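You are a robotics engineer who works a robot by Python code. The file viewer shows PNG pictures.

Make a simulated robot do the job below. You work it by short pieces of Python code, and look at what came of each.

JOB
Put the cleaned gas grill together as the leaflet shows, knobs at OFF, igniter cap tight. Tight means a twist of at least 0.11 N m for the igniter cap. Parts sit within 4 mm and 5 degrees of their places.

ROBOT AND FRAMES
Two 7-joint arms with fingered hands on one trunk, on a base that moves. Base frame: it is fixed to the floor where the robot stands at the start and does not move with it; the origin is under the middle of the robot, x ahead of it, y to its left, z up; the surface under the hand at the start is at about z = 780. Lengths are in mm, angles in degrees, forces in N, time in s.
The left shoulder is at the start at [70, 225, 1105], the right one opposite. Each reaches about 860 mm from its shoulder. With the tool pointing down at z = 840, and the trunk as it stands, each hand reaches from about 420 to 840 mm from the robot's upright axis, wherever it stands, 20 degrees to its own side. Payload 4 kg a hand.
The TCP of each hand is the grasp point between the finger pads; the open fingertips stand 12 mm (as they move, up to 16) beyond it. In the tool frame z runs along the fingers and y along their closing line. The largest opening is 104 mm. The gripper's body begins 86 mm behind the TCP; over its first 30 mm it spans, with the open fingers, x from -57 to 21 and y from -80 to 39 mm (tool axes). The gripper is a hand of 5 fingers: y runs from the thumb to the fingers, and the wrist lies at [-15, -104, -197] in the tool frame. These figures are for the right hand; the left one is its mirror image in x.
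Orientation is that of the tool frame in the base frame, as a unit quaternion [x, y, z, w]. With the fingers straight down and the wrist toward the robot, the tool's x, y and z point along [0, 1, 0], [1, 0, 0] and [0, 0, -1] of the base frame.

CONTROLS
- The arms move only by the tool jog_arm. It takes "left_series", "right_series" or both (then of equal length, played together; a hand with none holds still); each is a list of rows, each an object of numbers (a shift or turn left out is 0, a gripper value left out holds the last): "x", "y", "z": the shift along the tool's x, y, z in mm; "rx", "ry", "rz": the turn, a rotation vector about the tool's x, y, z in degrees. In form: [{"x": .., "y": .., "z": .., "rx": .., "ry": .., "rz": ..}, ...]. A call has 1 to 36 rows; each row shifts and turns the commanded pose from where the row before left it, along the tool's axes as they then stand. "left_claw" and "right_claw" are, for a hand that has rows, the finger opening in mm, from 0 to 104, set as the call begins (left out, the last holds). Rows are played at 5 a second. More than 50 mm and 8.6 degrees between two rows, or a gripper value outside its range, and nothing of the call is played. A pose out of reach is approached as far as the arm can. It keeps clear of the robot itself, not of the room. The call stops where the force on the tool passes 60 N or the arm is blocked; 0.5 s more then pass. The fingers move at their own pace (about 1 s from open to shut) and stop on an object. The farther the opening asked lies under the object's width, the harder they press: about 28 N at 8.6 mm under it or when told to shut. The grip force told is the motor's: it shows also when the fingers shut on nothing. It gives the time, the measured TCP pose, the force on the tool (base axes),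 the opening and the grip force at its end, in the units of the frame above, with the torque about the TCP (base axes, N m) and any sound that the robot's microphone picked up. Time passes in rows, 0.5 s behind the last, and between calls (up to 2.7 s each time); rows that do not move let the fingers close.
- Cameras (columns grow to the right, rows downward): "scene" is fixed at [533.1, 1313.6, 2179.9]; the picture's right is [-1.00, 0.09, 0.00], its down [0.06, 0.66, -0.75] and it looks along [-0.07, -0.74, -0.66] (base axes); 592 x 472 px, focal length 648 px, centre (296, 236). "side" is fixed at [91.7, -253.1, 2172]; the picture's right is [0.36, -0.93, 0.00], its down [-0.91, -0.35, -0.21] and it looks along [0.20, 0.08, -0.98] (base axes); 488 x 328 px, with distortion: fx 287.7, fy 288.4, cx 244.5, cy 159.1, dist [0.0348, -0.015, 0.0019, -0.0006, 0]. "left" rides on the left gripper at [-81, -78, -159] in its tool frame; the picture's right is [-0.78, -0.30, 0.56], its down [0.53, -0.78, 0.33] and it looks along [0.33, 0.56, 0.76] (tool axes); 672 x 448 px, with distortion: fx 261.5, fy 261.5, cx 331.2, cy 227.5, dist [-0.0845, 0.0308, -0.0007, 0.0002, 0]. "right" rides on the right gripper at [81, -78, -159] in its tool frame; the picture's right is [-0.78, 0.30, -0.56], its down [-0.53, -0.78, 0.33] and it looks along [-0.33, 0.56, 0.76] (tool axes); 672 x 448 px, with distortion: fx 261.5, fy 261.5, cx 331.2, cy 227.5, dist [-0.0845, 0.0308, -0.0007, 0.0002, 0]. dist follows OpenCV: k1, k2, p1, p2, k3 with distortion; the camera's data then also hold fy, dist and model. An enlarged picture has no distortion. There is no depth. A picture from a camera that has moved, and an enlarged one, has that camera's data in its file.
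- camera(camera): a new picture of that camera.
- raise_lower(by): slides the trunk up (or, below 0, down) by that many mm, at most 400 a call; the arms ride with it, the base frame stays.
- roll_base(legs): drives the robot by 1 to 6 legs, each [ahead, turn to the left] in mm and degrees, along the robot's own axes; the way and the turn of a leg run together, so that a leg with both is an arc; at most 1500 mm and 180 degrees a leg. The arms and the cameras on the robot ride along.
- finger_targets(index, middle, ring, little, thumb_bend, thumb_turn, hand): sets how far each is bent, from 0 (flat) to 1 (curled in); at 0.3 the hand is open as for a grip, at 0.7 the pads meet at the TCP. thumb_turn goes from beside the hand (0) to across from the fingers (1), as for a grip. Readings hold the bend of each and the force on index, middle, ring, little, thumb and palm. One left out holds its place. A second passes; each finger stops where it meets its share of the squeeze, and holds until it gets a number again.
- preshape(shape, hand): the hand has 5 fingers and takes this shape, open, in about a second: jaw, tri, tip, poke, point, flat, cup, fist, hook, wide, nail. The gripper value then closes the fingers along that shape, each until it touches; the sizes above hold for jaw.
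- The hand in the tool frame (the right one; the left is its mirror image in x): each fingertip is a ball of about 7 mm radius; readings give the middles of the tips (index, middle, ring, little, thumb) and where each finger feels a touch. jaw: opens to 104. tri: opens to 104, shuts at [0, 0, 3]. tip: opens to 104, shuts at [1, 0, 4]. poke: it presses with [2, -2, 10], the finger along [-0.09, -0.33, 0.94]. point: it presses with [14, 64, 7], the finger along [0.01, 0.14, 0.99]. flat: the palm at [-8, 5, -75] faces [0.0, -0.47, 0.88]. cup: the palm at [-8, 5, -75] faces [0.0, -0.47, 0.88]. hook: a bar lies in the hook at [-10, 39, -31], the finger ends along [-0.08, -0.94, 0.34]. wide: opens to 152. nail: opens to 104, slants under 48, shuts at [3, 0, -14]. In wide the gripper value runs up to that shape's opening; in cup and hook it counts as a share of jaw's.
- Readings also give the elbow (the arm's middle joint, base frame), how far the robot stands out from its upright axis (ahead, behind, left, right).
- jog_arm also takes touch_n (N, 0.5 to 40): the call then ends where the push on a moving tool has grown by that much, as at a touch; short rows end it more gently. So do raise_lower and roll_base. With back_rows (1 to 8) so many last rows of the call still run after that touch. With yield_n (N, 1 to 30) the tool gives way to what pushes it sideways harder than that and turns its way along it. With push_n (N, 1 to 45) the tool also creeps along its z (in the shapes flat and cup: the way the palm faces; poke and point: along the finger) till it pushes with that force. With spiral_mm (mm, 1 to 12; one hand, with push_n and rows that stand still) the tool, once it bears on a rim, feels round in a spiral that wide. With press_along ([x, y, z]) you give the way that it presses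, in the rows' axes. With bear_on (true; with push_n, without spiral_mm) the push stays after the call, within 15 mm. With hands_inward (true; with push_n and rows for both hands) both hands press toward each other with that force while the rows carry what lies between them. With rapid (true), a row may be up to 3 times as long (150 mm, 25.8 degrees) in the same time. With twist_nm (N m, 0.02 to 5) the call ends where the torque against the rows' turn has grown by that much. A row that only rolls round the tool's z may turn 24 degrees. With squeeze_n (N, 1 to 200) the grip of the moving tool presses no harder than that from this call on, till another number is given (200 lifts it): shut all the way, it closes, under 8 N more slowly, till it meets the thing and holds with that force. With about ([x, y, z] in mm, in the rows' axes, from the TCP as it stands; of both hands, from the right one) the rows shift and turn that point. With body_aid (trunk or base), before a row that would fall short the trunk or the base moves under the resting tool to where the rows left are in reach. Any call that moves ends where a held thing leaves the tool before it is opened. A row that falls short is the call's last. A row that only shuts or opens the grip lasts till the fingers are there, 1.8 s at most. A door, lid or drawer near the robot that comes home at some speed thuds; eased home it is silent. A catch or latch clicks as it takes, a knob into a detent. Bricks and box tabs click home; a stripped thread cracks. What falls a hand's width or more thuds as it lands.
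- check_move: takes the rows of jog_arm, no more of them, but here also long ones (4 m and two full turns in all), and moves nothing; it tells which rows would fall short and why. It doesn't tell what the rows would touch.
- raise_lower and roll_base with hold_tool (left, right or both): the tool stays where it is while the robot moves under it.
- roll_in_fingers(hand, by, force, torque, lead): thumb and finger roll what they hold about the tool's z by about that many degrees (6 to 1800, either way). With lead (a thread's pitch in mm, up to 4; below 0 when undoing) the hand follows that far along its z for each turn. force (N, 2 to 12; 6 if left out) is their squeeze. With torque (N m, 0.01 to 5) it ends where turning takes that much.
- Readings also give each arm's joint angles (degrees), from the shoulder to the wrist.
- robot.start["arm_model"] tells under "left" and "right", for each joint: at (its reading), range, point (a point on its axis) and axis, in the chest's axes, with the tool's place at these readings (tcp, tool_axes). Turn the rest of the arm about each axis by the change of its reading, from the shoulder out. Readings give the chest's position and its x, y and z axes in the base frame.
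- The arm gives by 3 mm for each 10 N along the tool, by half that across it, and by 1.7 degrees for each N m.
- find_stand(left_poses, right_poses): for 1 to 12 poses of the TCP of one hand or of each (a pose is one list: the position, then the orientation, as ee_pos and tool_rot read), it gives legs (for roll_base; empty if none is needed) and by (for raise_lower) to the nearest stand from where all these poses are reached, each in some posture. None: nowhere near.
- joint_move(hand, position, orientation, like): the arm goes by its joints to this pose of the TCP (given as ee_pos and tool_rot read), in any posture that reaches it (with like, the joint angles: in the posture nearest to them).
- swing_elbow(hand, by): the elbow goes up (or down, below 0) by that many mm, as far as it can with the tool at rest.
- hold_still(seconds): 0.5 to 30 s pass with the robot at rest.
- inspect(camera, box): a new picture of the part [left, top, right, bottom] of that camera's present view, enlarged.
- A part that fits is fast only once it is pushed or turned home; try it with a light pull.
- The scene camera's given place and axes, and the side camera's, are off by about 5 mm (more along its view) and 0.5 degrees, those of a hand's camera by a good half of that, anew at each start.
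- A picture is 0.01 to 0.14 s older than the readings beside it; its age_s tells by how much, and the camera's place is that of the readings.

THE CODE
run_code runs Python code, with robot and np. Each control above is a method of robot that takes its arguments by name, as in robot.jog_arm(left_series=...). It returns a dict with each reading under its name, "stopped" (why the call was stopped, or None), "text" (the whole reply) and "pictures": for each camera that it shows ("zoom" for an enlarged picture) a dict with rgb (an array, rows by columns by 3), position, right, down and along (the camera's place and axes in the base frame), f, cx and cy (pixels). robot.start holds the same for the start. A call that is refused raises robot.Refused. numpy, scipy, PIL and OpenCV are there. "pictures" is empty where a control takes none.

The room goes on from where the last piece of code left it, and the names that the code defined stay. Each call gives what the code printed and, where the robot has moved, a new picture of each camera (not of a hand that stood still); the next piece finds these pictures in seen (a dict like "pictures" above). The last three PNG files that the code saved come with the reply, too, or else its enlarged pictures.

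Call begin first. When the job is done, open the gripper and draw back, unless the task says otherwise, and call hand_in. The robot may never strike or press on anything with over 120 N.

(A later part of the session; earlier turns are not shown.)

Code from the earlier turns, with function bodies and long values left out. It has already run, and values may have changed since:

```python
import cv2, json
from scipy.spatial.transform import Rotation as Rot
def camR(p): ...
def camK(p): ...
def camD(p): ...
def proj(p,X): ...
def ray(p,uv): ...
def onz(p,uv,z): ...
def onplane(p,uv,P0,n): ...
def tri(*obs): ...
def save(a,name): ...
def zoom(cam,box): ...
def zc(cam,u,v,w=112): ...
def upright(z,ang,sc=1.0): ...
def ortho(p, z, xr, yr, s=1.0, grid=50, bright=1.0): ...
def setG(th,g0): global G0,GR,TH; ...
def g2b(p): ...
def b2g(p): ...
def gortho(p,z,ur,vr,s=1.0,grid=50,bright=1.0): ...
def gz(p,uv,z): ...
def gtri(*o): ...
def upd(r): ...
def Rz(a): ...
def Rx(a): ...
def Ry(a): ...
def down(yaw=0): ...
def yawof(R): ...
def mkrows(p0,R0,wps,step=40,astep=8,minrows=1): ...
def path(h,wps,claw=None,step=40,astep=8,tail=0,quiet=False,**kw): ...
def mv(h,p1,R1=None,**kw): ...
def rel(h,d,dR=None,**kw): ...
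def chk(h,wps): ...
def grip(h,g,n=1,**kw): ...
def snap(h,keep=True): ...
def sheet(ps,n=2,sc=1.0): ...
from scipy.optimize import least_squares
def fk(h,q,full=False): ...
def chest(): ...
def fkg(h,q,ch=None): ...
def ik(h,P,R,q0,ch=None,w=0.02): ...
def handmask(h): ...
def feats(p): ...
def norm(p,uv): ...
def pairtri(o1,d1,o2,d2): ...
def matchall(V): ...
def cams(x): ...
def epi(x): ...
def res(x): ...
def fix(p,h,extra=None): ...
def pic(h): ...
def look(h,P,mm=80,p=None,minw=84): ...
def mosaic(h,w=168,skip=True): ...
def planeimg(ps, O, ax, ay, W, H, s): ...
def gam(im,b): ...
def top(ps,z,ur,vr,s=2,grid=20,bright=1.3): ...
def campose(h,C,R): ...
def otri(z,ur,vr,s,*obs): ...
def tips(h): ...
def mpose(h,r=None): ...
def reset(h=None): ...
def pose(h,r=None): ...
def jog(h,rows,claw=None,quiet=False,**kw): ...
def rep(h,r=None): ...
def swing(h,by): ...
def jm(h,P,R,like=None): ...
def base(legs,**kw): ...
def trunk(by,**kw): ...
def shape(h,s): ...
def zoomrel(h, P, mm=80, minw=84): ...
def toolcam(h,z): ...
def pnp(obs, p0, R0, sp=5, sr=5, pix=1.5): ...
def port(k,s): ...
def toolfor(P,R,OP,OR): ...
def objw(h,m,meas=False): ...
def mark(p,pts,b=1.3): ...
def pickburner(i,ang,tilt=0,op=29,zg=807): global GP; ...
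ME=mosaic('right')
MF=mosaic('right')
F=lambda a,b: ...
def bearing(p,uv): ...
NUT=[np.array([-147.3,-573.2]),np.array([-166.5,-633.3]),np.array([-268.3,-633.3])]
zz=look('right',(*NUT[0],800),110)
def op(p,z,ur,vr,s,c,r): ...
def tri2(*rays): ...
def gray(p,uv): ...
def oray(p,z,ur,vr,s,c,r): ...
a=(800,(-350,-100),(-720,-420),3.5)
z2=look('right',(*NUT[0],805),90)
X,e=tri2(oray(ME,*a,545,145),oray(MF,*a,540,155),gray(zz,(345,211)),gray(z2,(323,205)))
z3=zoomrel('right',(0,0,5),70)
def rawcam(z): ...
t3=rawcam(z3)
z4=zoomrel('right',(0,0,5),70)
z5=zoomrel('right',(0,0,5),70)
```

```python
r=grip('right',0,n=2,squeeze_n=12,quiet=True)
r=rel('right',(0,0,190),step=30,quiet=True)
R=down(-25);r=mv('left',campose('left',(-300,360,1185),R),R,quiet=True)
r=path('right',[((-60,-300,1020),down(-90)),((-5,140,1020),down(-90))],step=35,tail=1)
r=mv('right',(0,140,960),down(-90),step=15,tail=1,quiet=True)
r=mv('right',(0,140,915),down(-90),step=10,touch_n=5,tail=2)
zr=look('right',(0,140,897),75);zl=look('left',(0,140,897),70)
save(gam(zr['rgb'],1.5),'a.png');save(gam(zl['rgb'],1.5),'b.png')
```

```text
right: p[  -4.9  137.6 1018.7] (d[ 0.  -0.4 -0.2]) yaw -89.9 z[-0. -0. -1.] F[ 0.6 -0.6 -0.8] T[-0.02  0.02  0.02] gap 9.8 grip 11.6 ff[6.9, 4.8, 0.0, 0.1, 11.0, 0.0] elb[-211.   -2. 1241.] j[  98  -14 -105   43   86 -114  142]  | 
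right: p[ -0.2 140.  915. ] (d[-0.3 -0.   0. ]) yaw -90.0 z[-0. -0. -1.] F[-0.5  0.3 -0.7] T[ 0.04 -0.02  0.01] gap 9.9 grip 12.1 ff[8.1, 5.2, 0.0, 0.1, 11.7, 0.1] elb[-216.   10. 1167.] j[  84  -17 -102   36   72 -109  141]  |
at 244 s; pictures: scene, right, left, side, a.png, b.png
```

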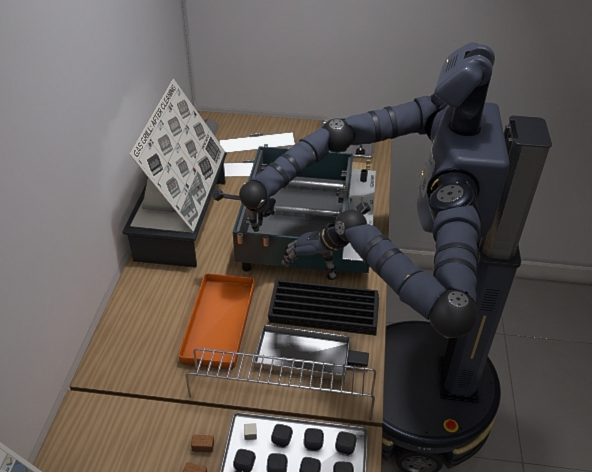

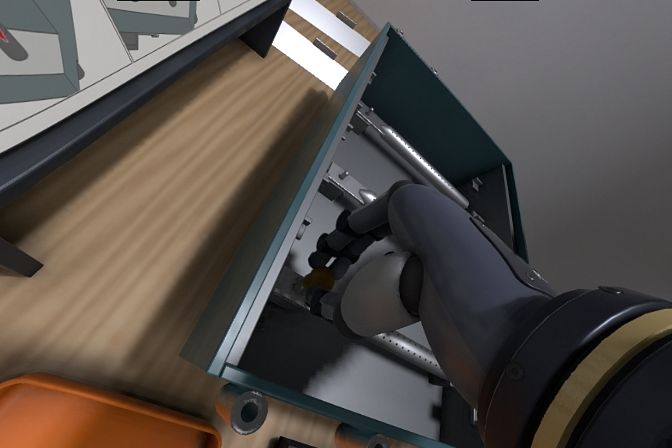

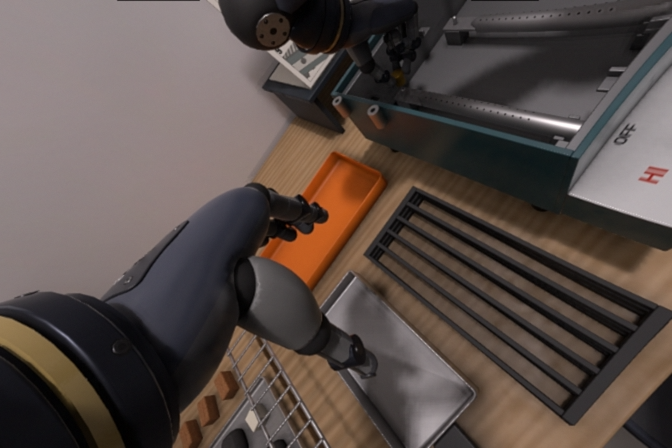

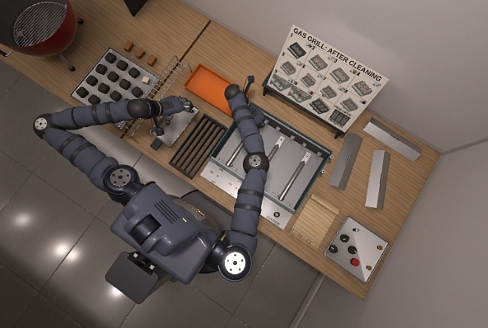

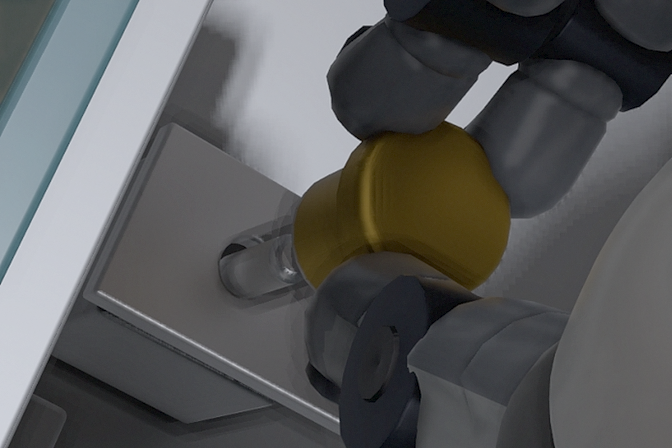

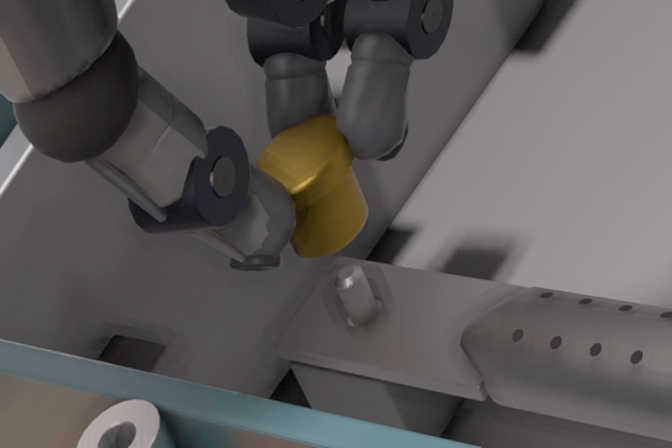

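```python
def regist(p,pts):
    # shift the camera across its view so that known grill points fall on the given pixels
    q=dict(p);ds=[]
    for X,uv in pts:
        o,d=ray(p,uv);Xb=g2b(X);ds.append(Xb-(o+d*np.dot(Xb-o,d)))
    q['position']=p['position']+np.mean(ds,0);print('cam shift',(np.mean(ds,0)@GR).round(1),'spread',np.std(ds,0).round(2));return q
AN=np.linspace(0,2*np.pi,72,endpoint=False)
def hullpts(c,P,R,prof,world=True):
    X=np.vstack([np.c_[r*np.cos(AN),r*np.sin(AN),np.full(72,z)] for z,r in prof])@R.T+P
    uv=proj(c,g2b(X) if world else X).astype('f4');return cv2.convexHull(uv)
def fitrev(obs,P0,R0=np.eye(3),sp=4,sr=6,pix=2,world=True):
    def pr(x): return P0+x[:3],Rot.from_rotvec(np.radians([x[3],x[4],0])).as_matrix()@R0
    def f(x):
        P,R=pr(x);o=[]
        for c,prof,pts in obs:
            h=hullpts(c,P,R,prof,world);o+=[cv2.pointPolygonTest(h,(float(a),float(b)),True)/pix for a,b in pts]
        return np.r_[o,x[:3]/sp,x[3:]/sr]
    def jac(x): return np.stack([(f(x+e)-f(x-e))/0.1 for e in np.eye(5)*0.05],1)
    s=least_squares(f,np.zeros(5),jac=jac);P,R=pr(s.x)
    print('fit',P.round(2),'tilt',s.x[3:].round(1),'rms px',(np.sqrt(np.mean(s.fun[:-5]**2))*pix).round(1),'sd',np.sqrt(np.diag(np.linalg.inv(s.jac.T@s.jac))).round(2));return P,R
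def drawrev(c,P,R,profs,b=1.5,world=True):
    im=np.ascontiguousarray(gam(c['rgb'],b))
    for prof in profs: cv2.polylines(im,[hullpts(c,P,R,prof,world).astype(np.int32)],True,(255,0,0),1)
    return im
HEAD=[(0,9),(-1,10),(-5.5,10),(-6,9.5)];STEM=[(-6,7.5),(-20,7.5)]
cr=regist(zr,[((0,140,871.5),(241,268)),((0,140,885),(293,257))]);cl=regist(zl,[((0,140,871.5),(363,310)),((0,140,885),(349,272))])
obs=[(cl,STEM,[(355,172),(365,200),(367,212),(355,237),(335,252),(312,258),(297,252)]),(cl,HEAD,[(257,165),(275,136),(300,120),(325,115),(352,158),(330,185)]),
     (cr,STEM,[(294,225),(298,200),(312,182),(330,172),(296,255),(305,278)]),(cr,HEAD,[(350,155),(340,180),(450,122),(480,145),(500,180),(510,220),(503,255),(480,285)])]
P,R=fitrev(obs,np.array([0,140,917.]));print('bottom',P+R@[0,0,-20])
save(sheet([drawrev(cr,P,R,[HEAD,STEM]),drawrev(cl,P,R,[HEAD,STEM])]),'a.png')
```

```text
cam shift [ 0.5 -1.2  0.2] spread [0.19 0.35 0.02]
cam shift [-1.5 -0.4 -1.2] spread [0.71 0.35 0.86]
fit [ -1.   139.5  916.13] tilt [-0.3  0.6] rms px 2.7 sd [0.14 0.24 0.14 1.   0.61]
bottom [ -1.19 139.4  896.13]
at 244 s; pictures: a.png
```

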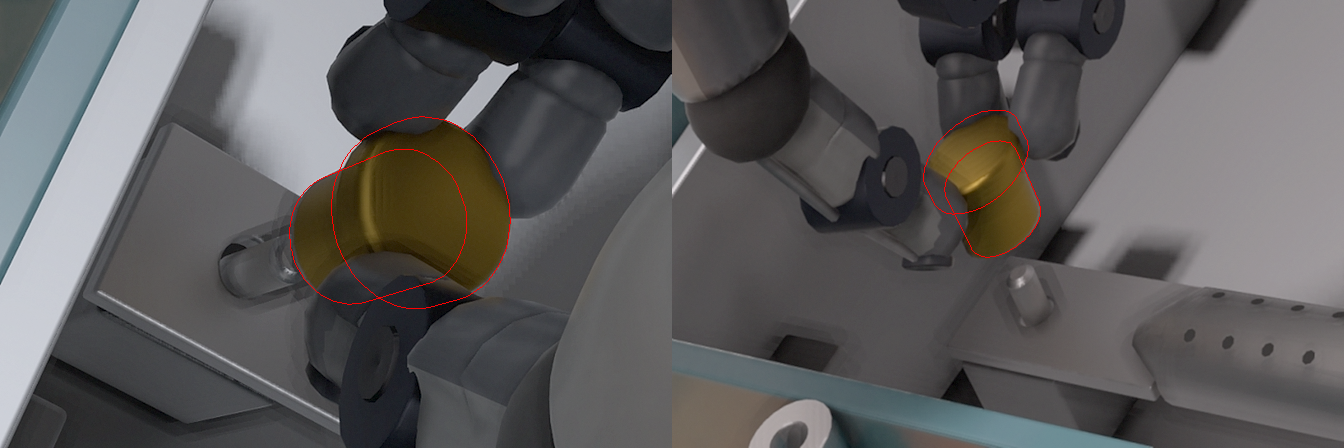

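```python
NP=pose('right')[1].T@(P-pose('right')[0]);print(NP)
r=rel('right',(1.1,0.6,-6),step=3,tail=1,quiet=True)
r=rel('right',(0,0,-21),step=1.5,touch_n=5,tail=1)
zr=look('right',(0,140,885),75);zl=look('left',(0,140,885),70)
save(gam(sheet([zr,zl]),1.5),'a.png')
```

```text
[-0.82  0.49 -1.12]
right: p[  0.2 141.8 892. ] (d[0. 0. 0.]) yaw -90.0 z[ 0. -0. -1.] F[-2.2 -1.7  1.1] T[-0.03  0.    0.  ] gap 9.5 grip 13.0 ff[6.4, 6.5, 0.0, 0.1, 11.3, 0.1] elb[-222.   21. 1148.] j[  80  -19  -99   32   67 -108  140] | STOP: stopped in row 15 (right hand): the force on the tool changed by as much as was asked; the commanded pose now lies on the row's line, as far along as the tool got | heard: snap ; stopped in row 15 (right hand): the force on the tool changed by as much as was asked; the commanded pose now lies on the row's line, as far along as the tool got
at 249 s; pictures: scene, right, side, a.png
```

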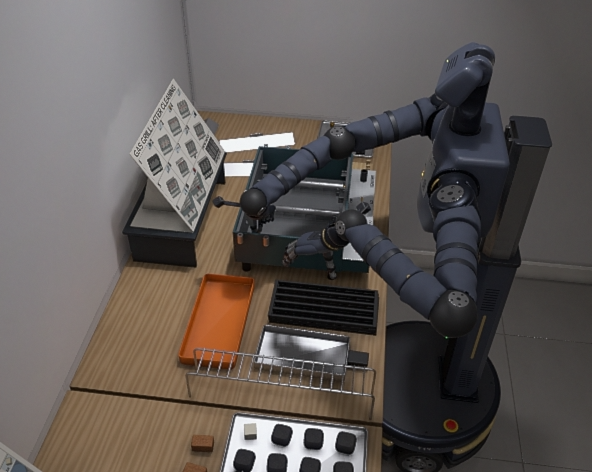

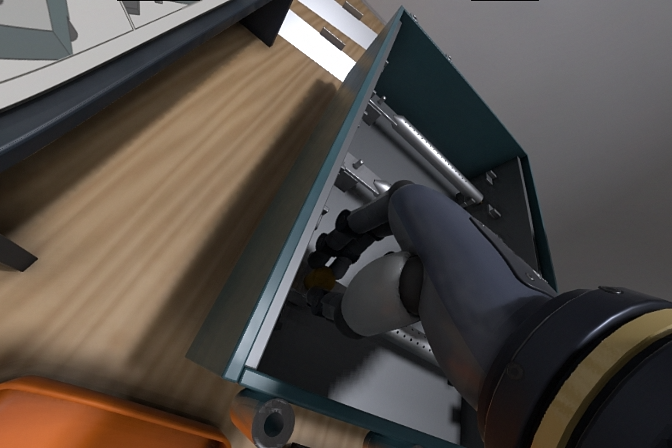

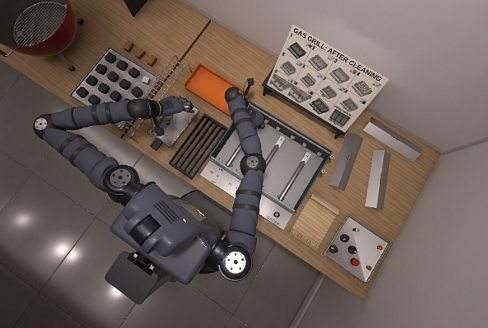

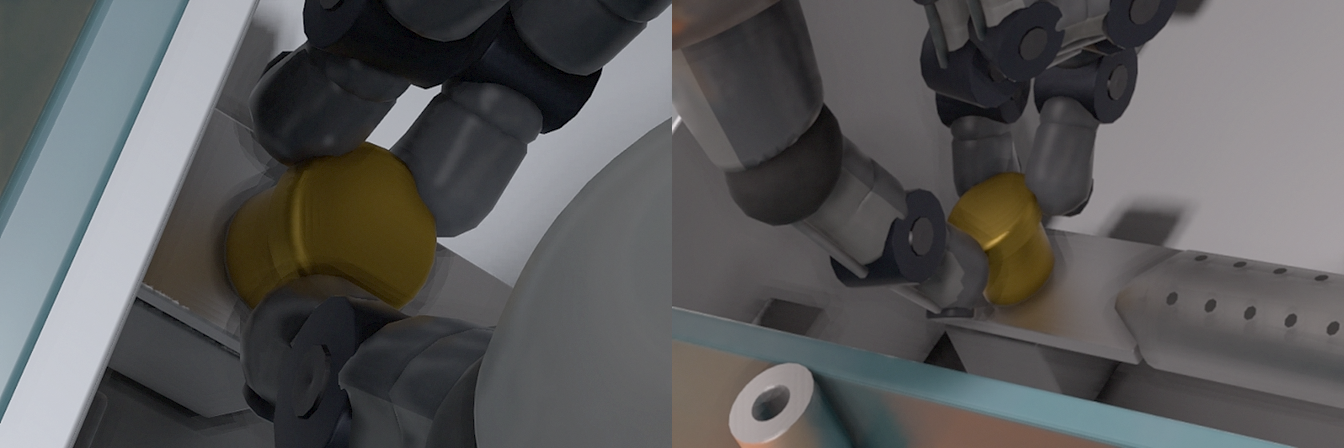

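```python
r=jog('right',[{'x':0}]*5,push_n=8)
r=rel('right',(0,0,5),step=0.7,touch_n=10,tail=0)
r=jog('right',[{'x':0}]*4)
```

```text
right: p[  0.8 140.6 891.6] (d[0. 0. 0.]) yaw -89.9 z[ 0.01  0.   -1.  ] F[-1.1 -2.   8.2] T[-0.    0.01  0.  ] gap 10.3 grip 12.2 ff[7.6, 6.9, 0.0, 0.1, 12.9, 0.0] elb[-225.   22. 1149.] j[  80  -19  -99   32   66 -107  140]  | 
right: p[  0.9 142.  892.3] (d[0. 0. 0.]) yaw -89.9 z[ 0. -0. -1.] F[-1.   0.3  1.3] T[ 0.   -0.02  0.02] gap 10.4 grip 11.8 ff[8.2, 5.6, 0.0, 0.1, 11.4, 0.0] elb[-222.   20. 1150.] j[  80  -19  -99   32   66 -108  140]  | 
right: p[  0.9 142.  892.3] (d[0. 0. 0.]) yaw -89.9 z[ 0. -0. -1.] F[-0.5 -0.6  0.3] T[-0.04  0.02  0.02] gap 10.4 grip 12.4 ff[8.1, 5.7, 0.0, 0.1, 11.5, 0.0] elb[-222.   20. 1150.] j[  80  -19  -99   32   66 -108  140]  |
at 253 s; pictures: scene, side
```

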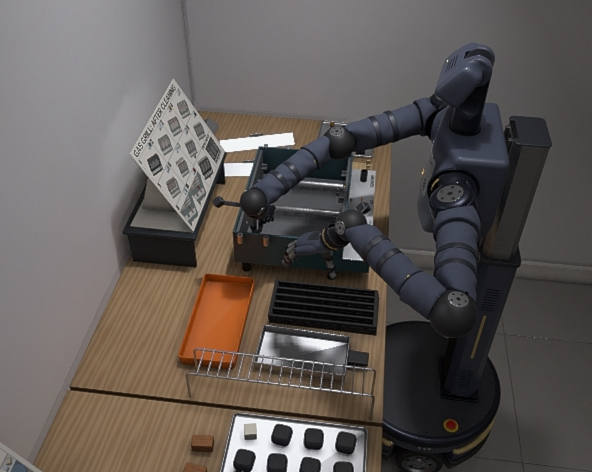

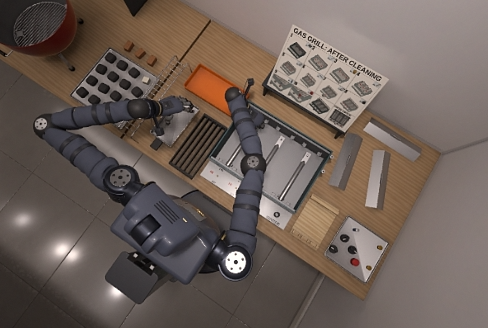

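```python
r=jog('right',[{'z':-0.7}]*3+[{'x':0}]*4)
```

```text
right: p[  0.9 141.3 893.7] (d[ 0.  -1.3 -1.3]) yaw -89.9 z[ 0. -0. -1.] F[-1.7 -0.1 -4.9] T[-0.02 -0.    0.02] gap 10.3 grip 12.1 ff[7.0, 5.0, 0.0, 0.0, 10.2, 0.1] elb[-219.   21. 1150.] j[  80  -18  -99   32   66 -108  140]  |
at 254 s; pictures: scene, side
```

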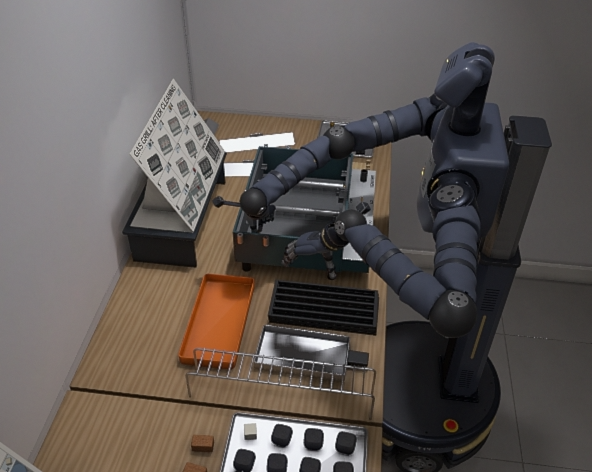

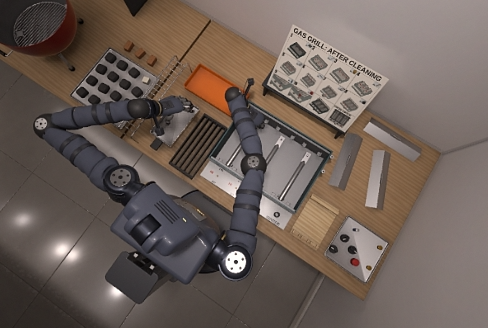

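```python
r=jog('right',[{'z':2}],quiet=True)
r=grip('right',25,n=3,quiet=True)
r=rel('right',(0,0,30),step=10,quiet=True)
r=mv('right',(-10,130,1020),down(-90),step=25,quiet=True)
zl=look('left',(0,140,885),70);save(gam(zl['rgb'],1.5),'b.png')
NUT[1]=np.array([-165.5,-635.4]);NUT[2]=np.array([-268.6,-635.7])
r=path('right',[((-60,-300,1020),down(-90)),((-160,-560,1000),down(-90))],step=35,quiet=True)
r=mv('right',(NUT[1][0],NUT[1][1]+1,900),down(-90),step=20,tail=1,quiet=True)
r=mv('right',(NUT[1][0],NUT[1][1]+1,860),down(-90),step=20,tail=1,quiet=True)
r=mv('right',(NUT[1][0],NUT[1][1]+1,822),down(-90),step=10,tail=2,touch_n=5)
z3=zoomrel('right',(0,0,20),70);save(gam(z3['rgb'],1.5),'a.png');tips('right')
```

```text
right: p[-165.5 -634.4  821.7] (d[-0.  -0.  -0.8]) yaw -90.0 z[-0.  0. -1.] F[ 0.7 -0.1  0. ] T[ 0.04 -0.    0.01] gap 26.2 grip 0.0 ff[0.0, 0.0, 0.0, 0.0, 0.1, 0.0] elb[-414. -410. 1185.] j[  85   73 -125   58   67  -51   96]  | 
tips tool [[8.3, 18.5, 4.2], [-8.5, 20.3, 3.4], [-25.3, -7.5, -55.2], [-37.7, -7.4, -62.0], [-0.1, -19.8, 2.8]]
tips world [[-157.2, -652.9, 817.5], [-174.0, -654.7, 818.3], [-190.7, -626.9, 876.9], [-203.1, -627.0, 883.8], [-165.6, -614.6, 818.9]]
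at 269 s; pictures: scene, right, side, b.png, a.png
```

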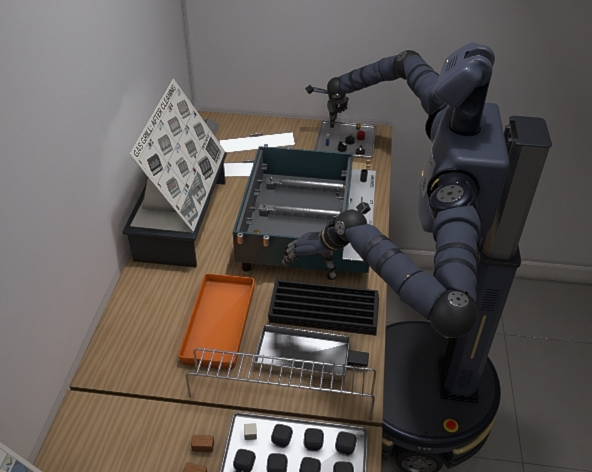

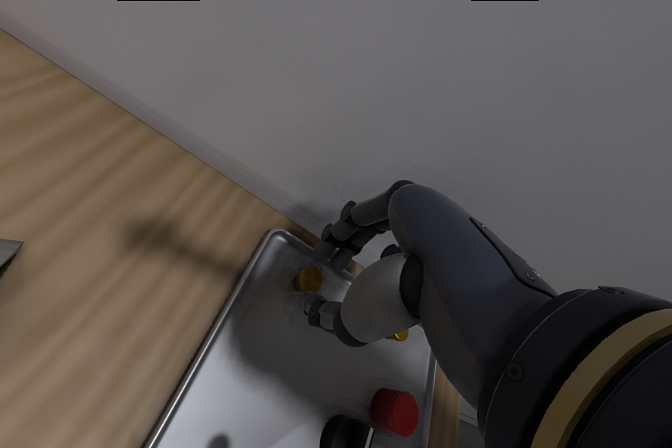

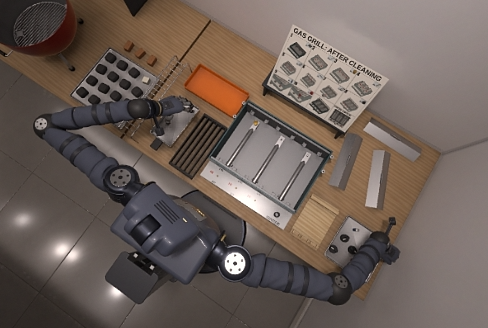

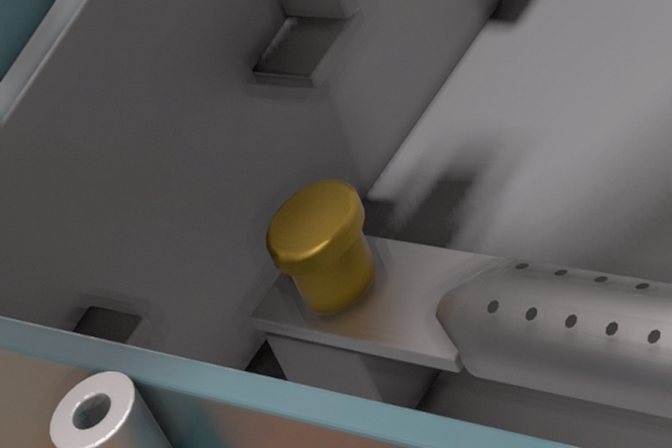

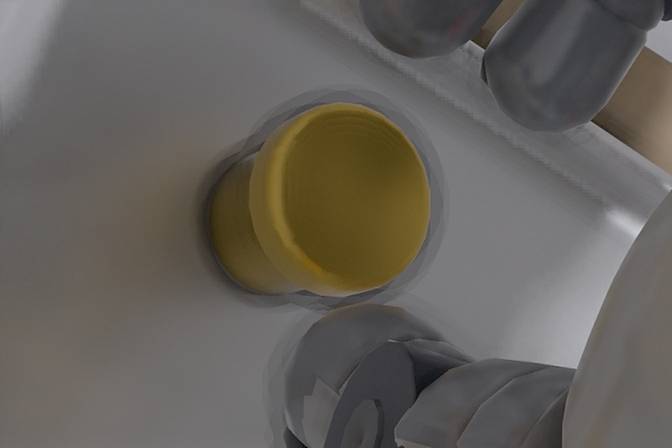

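```python
def picknut(z3,uv,ztop=804.0,dy=1.0):
    p,R=pose('right');t3=rawcam(z3);X=onz(t3,uv,p[2]-ztop);print('nut in tool',X)
    d=R@np.array([X[0]-0.2,X[1]-dy,0]);rel('right',d,tail=1,quiet=True)
    r=rel('right',(0,0,ztop-1.5-pose('right')[0][2]),step=5,touch_n=4,tail=2)
    if r['stopped']: return False
    r=grip('right',0,n=4,squeeze_n=8)
    if not 8<r['right_finger_gap']<16: return False
    r=rel('right',(0,0,24),step=8,quiet=True)
    if r['stopped']: return False
    r=grip('right',0,n=2,squeeze_n=12)
    return 7<r['right_finger_gap']<16
ok=picknut(z3,(354,196));print(ok)
if ok:
    r=rel('right',(0,20,190),step=30,quiet=True)
    r=path('right',[((-60,-300,1020),down(-90)),((-5,0,1020),down(-90))],step=35,tail=1,quiet=True)
    r=mv('right',(0,0,960),down(-90),step=15,tail=1,quiet=True)
    r=mv('right',(0,0,915),down(-90),step=10,touch_n=5,tail=2)
    R=down(-25);r=mv('left',campose('left',(-300,220,1200),R),R,tail=2)
    zr=look('right',(0,0,897),75);zl=look('left',(0,0,897),70)
    save(gam(zr['rgb'],1.5),'a.png');save(gam(zl['rgb'],1.5),'b.png')
```

```text
nut in tool [ 1.14  2.94 17.68]
right: p[-164.7 -636.2  802.7] (d[0.1 0.4 0.5]) yaw -90.0 z[-0.  0. -1.] F[-0.4 -0.2  0. ] T[-0.02  0.01 -0.01] gap 26.2 grip 0.1 ff[0.0, 0.0, 0.0, 0.0, 0.0, 0.1] elb[-406. -409. 1174.] j[  81   71 -125   54   69  -48   96]  | 
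right: p[-164.7 -636.1  802.8] (d[-0.2  0.2  0.8]) yaw -90.0 z[-0.  0. -1.] F[ 0.4 -0.2  0.3] T[-0.02  0.01 -0.06] gap 12.3 grip 6.8 ff[3.6, 2.7, 0.0, 0.1, 5.5, 0.1] elb[-406. -409. 1174.] j[  81   71 -125   54   69  -48   96]  | 
right: p[-165.1 -636.3  827. ] (d[-0.9 -0.4  0.3]) yaw -90.0 z[-0.  0. -1.] F[-0.4 -0.5  0.1] T[ 0.01 -0.03  0.01] gap 13.0 grip 11.8 ff[6.0, 4.2, 0.0, 0.0, 9.9, 0.0] elb[-422. -417. 1184.] j[  85   74 -123   58   66  -52   95]  | 
True
right: p[  0.2   0.5 915. ] (d[ 0.4  0.9 -0.1]) yaw -90.0 z[-0. -0. -1.] F[ 0.5 -0.2 -0.5] T[0.02 0.01 0.02] gap 11.9 grip 11.9 ff[7.7, 3.9, 0.1, 0.0, 10.2, 0.0] elb[-193. -121. 1225.] j[  95    6 -117   66   86 -100  148]  | 
left: p[-193.8  260.3 1040.6] (d[ 1.6 -0.2 -0.6]) yaw -24.9 z[-0.  0. -1.] F[-0.1  0.3  0. ] T[-0.    0.02  0.  ] gap 103.9 grip 0.1 ff[0.0, 0.1, 0.0, 0.1, 0.0, 0.1] elb[-328.  615. 1163.] j[ 74  57 -65 143  62 -84  57]  |
at 287 s; pictures: scene, right, left, side, a.png, b.png
```

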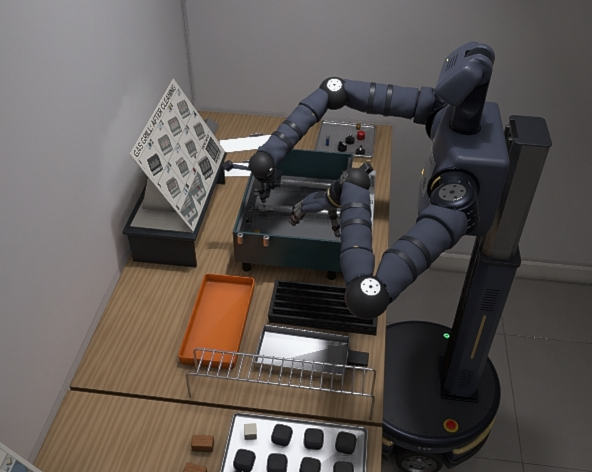

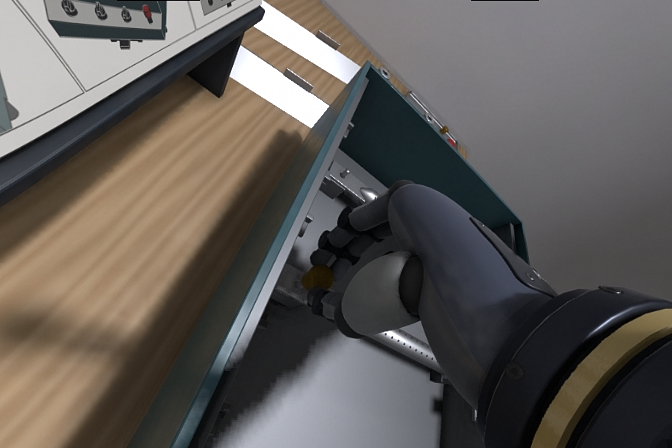

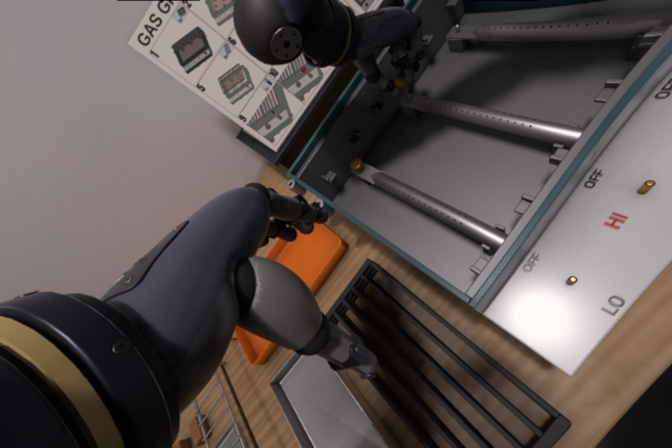

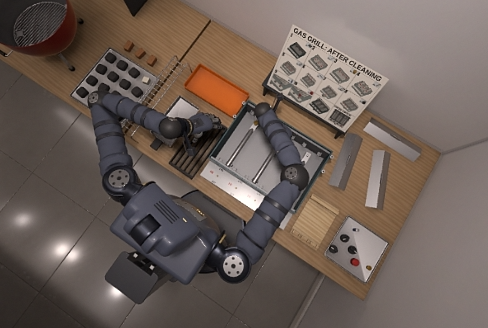

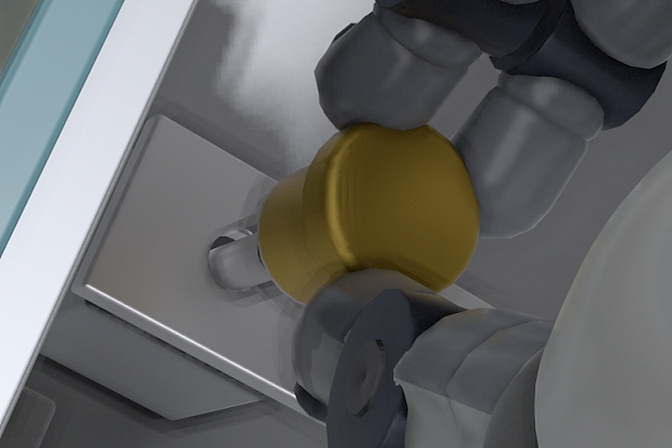

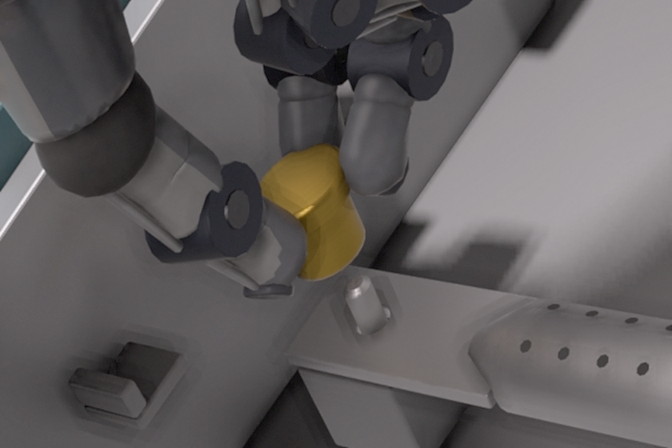

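```python
cr=regist(zr,[((0,0,871.5),(231,261))]);cl=regist(zl,[((0,0,871.5),(372,319)),((0,0,884),(358,287))])
obs=[(cl,STEM,[(352,200),(363,226),(365,237),(355,258),(335,274),(315,279),(300,277)]),(cl,HEAD,[(261,182),(275,164),(295,151),(325,145)]),
     (cr,STEM,[(258,225),(263,200),(280,182),(303,169),(262,258),(278,286),(298,302)]),(cr,HEAD,[(320,150),(305,180),(440,133),(465,165),(477,200),(479,235),(468,267),(445,289)])]
P,R=fitrev(obs,np.array([0,0,916.]));print('bottom',P+R@[0,0,-20])
save(sheet([drawrev(cr,P,R,[HEAD,STEM]),drawrev(cl,P,R,[HEAD,STEM])]),'a.png')
```

```text
cam shift [-1.  -0.4  0.5] spread [0. 0. 0.]
cam shift [ 0.1 -0.8  0.6] spread [0.48 0.47 0.77]
fit [  0.8    2.09 915.11] tilt [-1.1 -0. ] rms px 1.7 sd [0.16 0.28 0.18 1.01 0.68]
bottom [  0.8    1.71 895.11]
at 287 s; pictures: a.png
```

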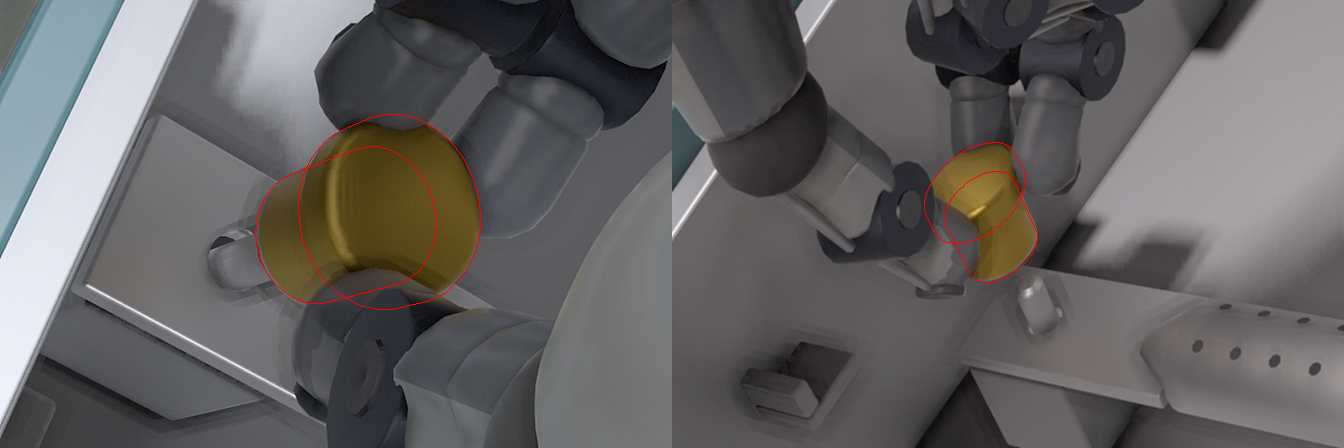

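```python
def seatnut(d,v0):
    rel('right',(d[0],d[1],-6),step=3,tail=1,quiet=True)
    r=rel('right',(0,0,-21),step=1.5,touch_n=5,tail=1);t=r['text']
    if pose('right')[0][2]<896:
        r=jog('right',[{'x':0}]*5,push_n=8);t+=r['text']
        if 'snap' in t:
            r=jog('right',[{'z':-0.7}]*9+[{'x':0}]*4)
    zr=look('right',(0,v0,885),75);zl=look('left',(0,v0,885),70)
    save(gam(sheet([zr,zl]),1.5),'a.png')
seatnut((-0.9,-1.7),0)
```

```text
right: p[ -0.8  -0.5 891.2] (d[0. 0. 0.]) yaw -90.1 z[ 0. -0. -1.] F[-0.  -0.3  1.1] T[-0.05  0.04  0.03] gap 11.1 grip 12.0 ff[8.0, 3.4, 0.0, 0.0, 10.3, 0.0] elb[-194. -122. 1212.] j[  92    6 -118   65   84  -98  149] | STOP: stopped in row 15 (right hand): the force on the tool changed by as much as was asked; the commanded pose now lies on the row's line, as far along as the tool got | heard: snap ; stopped in row 15 (right hand): the force on the tool changed by as much as was asked; the commanded pose now lies on the row's line, as far along as the tool got
right: p[ -2.   -1.  890.3] (d[0. 0. 0.]) yaw -90.0 z[-0. -0. -1.] F[-0.3  1.1  9.2] T[ 0.05  0.   -0.01] gap 11.3 grip 12.0 ff[8.8, 4.3, 0.0, 0.0, 12.2, 0.0] elb[-197. -119. 1208.] j[  92    6 -118   65   84  -98  149]  | 
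right: p[ -1.1  -0.1 892. ] (d[0. 0. 0.]) yaw -90.0 z[-0. -0. -1.] F[-1.   0.4 -2.1] T[-0.02  0.02  0.03] gap 11.4 grip 11.6 ff[7.4, 3.5, 0.0, 0.0, 9.6, 0.0] elb[-192. -118. 1210.] j[  92    6 -118   65   84  -98  148]  |
at 296 s; pictures: scene, right, side, a.png
```

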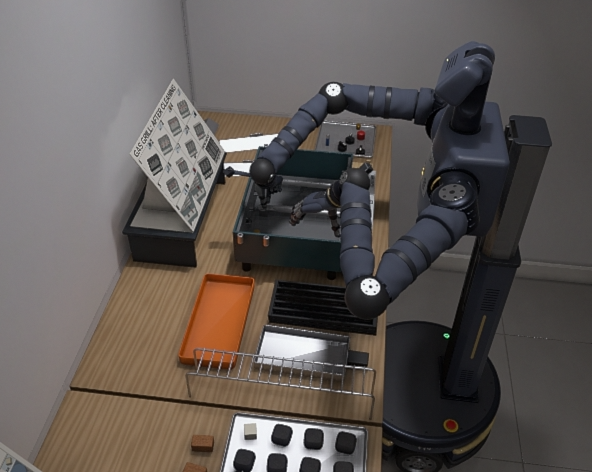

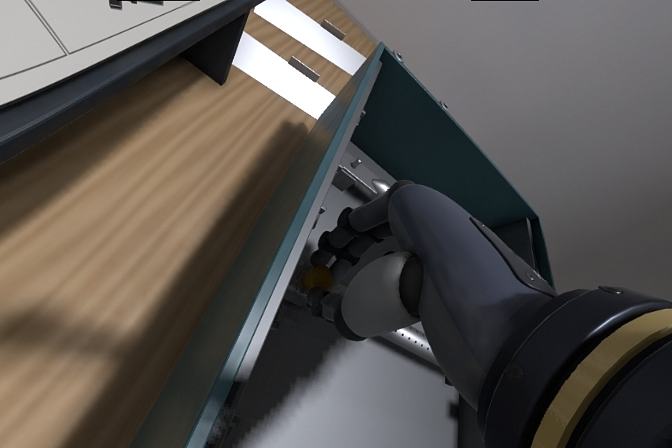

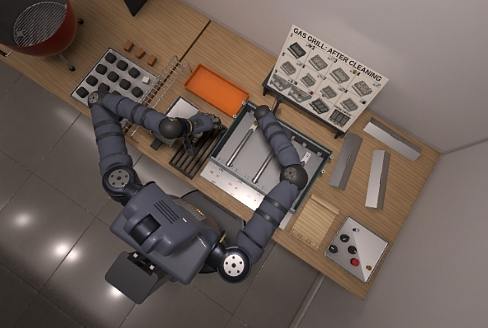

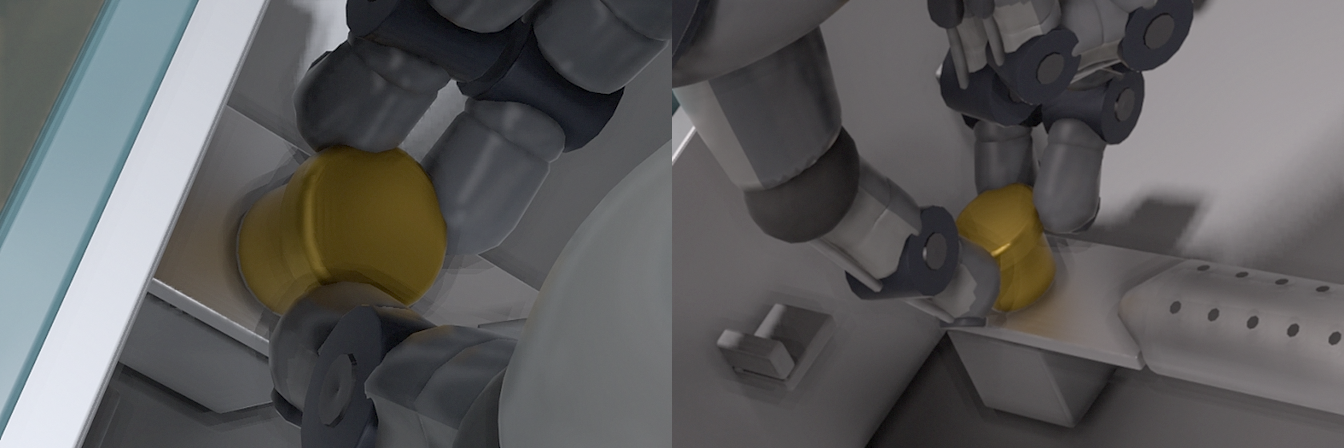

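```python
r=jog('right',[{'z':0.8}],quiet=True)
r=grip('right',23,n=3,quiet=True)
r=rel('right',(0,0,30),step=10,quiet=True)
r=mv('right',(-10,-10,1020),down(-90),step=25,quiet=True)
r=path('right',[((-60,-300,1020),down(-90)),((-160,-560,1000),down(-90))],step=35)
r=chk('right',[((NUT[2][0],NUT[2][1]+2,900),down(-90)),((NUT[2][0],NUT[2][1]+2,803),down(-90))])
r=mv('right',(NUT[2][0],NUT[2][1]+2,900),down(-90),step=20,tail=1)
r=mv('right',(NUT[2][0],NUT[2][1]+1,860),down(-90),step=20,tail=1,quiet=True)
r=mv('right',(NUT[2][0],NUT[2][1]+1,822),down(-90),step=10,tail=2,touch_n=5)
z3=zoomrel('right',(0,0,20),70);save(gam(z3['rgb'],1.5),'a.png');tips('right')
```

```text
right: p[-160.3 -559.1 1000.6] (d[-0.1  0.2  0.1]) yaw -89.9 z[-0.  0. -1.] F[ 0.4 -0.1  0. ] T[-0.03 -0.01  0.02] gap 22.2 grip 0.0 ff[0.0, 0.1, 0.0, 0.1, 0.0, 0.0] elb[-483. -431. 1219.] j[ 116   86 -120   86   55  -86   92]  | 
every row is in reach
right fingertips at the last pose, as now bent (base frame): [[97.0, -866.0, 797.0], [80.0, -862.0, 797.0], [69.0, -835.0, 857.0], [58.0, -831.0, 863.0], [96.0, -828.0, 798.0]]
right: p[-267.8 -634.6  899.5] (d[ 0.7 -0.8 -0.4]) yaw -90.0 z[-0.  0. -1.] F[-0.1 -0.3 -0.4] T[0.02 0.   0.01] gap 22.2 grip 0.0 ff[0.0, 0.0, 0.0, 0.0, 0.1, 0.0] elb[-568. -428. 1174.] j[ 107  101 -121   84   50  -69   86]  | 
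right: p[-268.3 -634.7  821.7] (d[ 0.6 -0.1 -0.6]) yaw -90.0 z[-0. -0. -1.] F[-0.1 -0.1 -0.3] T[-0.    0.01  0.01] gap 22.2 grip 0.0 ff[0.1, 0.0, 0.0, 0.0, 0.1, 0.1] elb[-523. -430. 1184.] j[  98   93 -132   78   52  -54   99]  | 
tips tool [[9.2, 18.5, 4.2], [-8.5, 17.8, 3.3], [-24.7, -5.1, -56.4], [-37.2, -8.7, -62.5], [-0.3, -18.2, 2.9]]
tips world [[-259.1, -653.2, 817.5], [-276.8, -652.5, 818.5], [-293.0, -629.6, 878.1], [-305.5, -626.0, 884.3], [-268.6, -616.5, 818.8]]
at 310 s; pictures: scene, right, side, a.png
```

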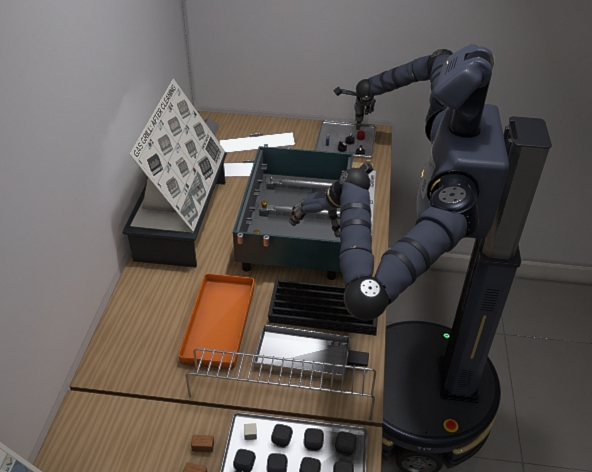

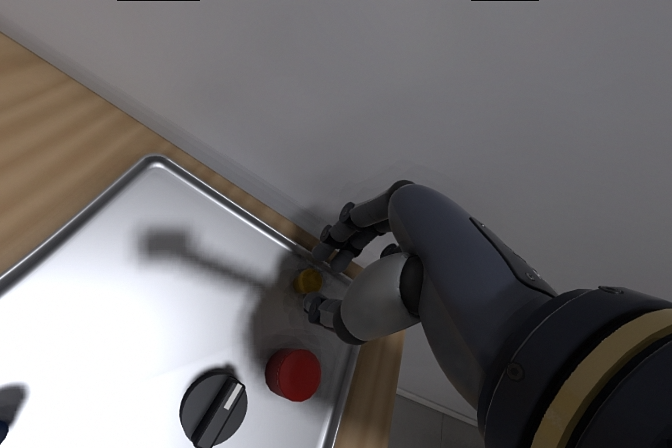

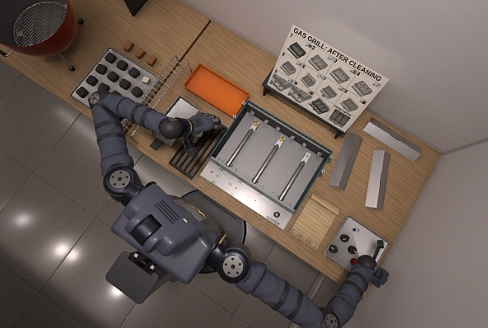

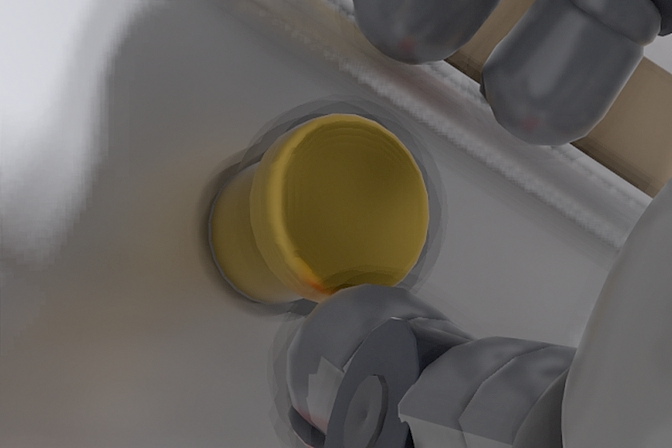

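```python
ok=picknut(z3,(353,207),dy=1.3);print(ok)
if ok:
    r=rel('right',(30,30,190),step=30)
    r=path('right',[((-160,-560,1015),down(-90)),((-60,-300,1020),down(-90)),((-5,-140,1020),down(-90))],step=35,tail=1)
    r=mv('right',(0,-140,960),down(-90),step=15,tail=1,quiet=True)
    r=mv('right',(0,-140,915),down(-90),step=10,touch_n=5,tail=2)
    R=down(-25);r=mv('left',campose('left',(-270,120,1200),R),R,tail=2)
    zr=look('right',(0,-140,897),75);zl=look('left',(0,-140,897),70)
    save(gam(zr['rgb'],1.5),'a.png');save(gam(zl['rgb'],1.5),'b.png')
```

```text
nut in tool [ 1.02  1.3  17.74]
right: p[-267.2 -635.3  802.2] (d[-0.8 -0.9 -0.9]) yaw -90.0 z[-0. -0. -1.] F[-0.3  1.   0.3] T[ 0.02  0.   -0.02] gap 22.2 grip 0.1 ff[0.0, 0.0, 0.0, 0.1, 0.0, 0.1] elb[-509. -431. 1185.] j[  94   90 -134   75   54  -49  103]  | 
right: p[-267.3 -635.5  802. ] (d[-0.7 -0.8 -0.8]) yaw -90.0 z[-0. -0. -1.] F[ 0.3 -0.1 -0.2] T[0.01 0.02 0.03] gap 11.9 grip 6.6 ff[3.2, 2.1, 0.0, 0.1, 4.9, 0.0] elb[-509. -431. 1185.] j[  94   90 -134   75   54  -49  103]  | 
right: p[-267.1 -635.5  826. ] (d[ 0.4  0.1 -0.4]) yaw -90.0 z[-0. -0. -1.] F[ 0.  -0.1 -1.1] T[0.03 0.01 0.03] gap 11.4 grip 12.1 ff[5.4, 4.4, 0.0, 0.1, 10.3, 0.1] elb[-526. -432. 1188.] j[  97   93 -130   78   52  -54   98]  | 
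True
right: p[-237.5 -606.  1015.6] (d[-0.6 -0.8 -0.5]) yaw -90.1 z[-0. -0. -1.] F[-0.   0.1 -0.2] T[-0.02 -0.01 -0.01] gap 10.4 grip 11.8 ff[5.4, 4.8, 0.0, 0.0, 10.1, 0.0] elb[-555. -430. 1191.] j[ 105   99 -100   89   51  -88   79]  | 
right: p[  -5.6 -141.3 1020.9] (d[-0.2 -0.4  0.2]) yaw -90.0 z[ 0.    0.01 -1.  ] F[-0.8 -1.3 -0.7] T[0.03 0.04 0.  ] gap 10.3 grip 12.4 ff[5.7, 5.0, 0.0, 0.1, 9.9, 0.0] elb[-236. -250. 1284.] j[ 108   29 -115   83   84 -104  138]  | 
right: p[   0.4 -139.6  915.5] (d[0.7 0.8 1.1]) yaw -90.0 z[ 0. -0. -1.] F[-0.  -0.7 -0.3] T[-0.01  0.02 -0.03] gap 11.1 grip 11.8 ff[6.6, 5.2, 0.1, 0.0, 10.5, 0.0] elb[-222. -236. 1230.] j[  97   26 -118   79   78  -96  142]  | 
left: p[-164.6  161.  1041.4] (d[0.8 1.  0.8]) yaw -24.9 z[-0.  0. -1.] F[-0.3 -0.2 -1. ] T[-0.04  0.   -0.03] gap 103.9 grip 0.0 ff[0.1, 0.0, 0.0, 0.1, 0.1, 0.0] elb[-239.  518. 1150.] j[ 78  34 -69 131  57 -93  65]  |
at 326 s; pictures: scene, right, left, side, a.png, b.png
```

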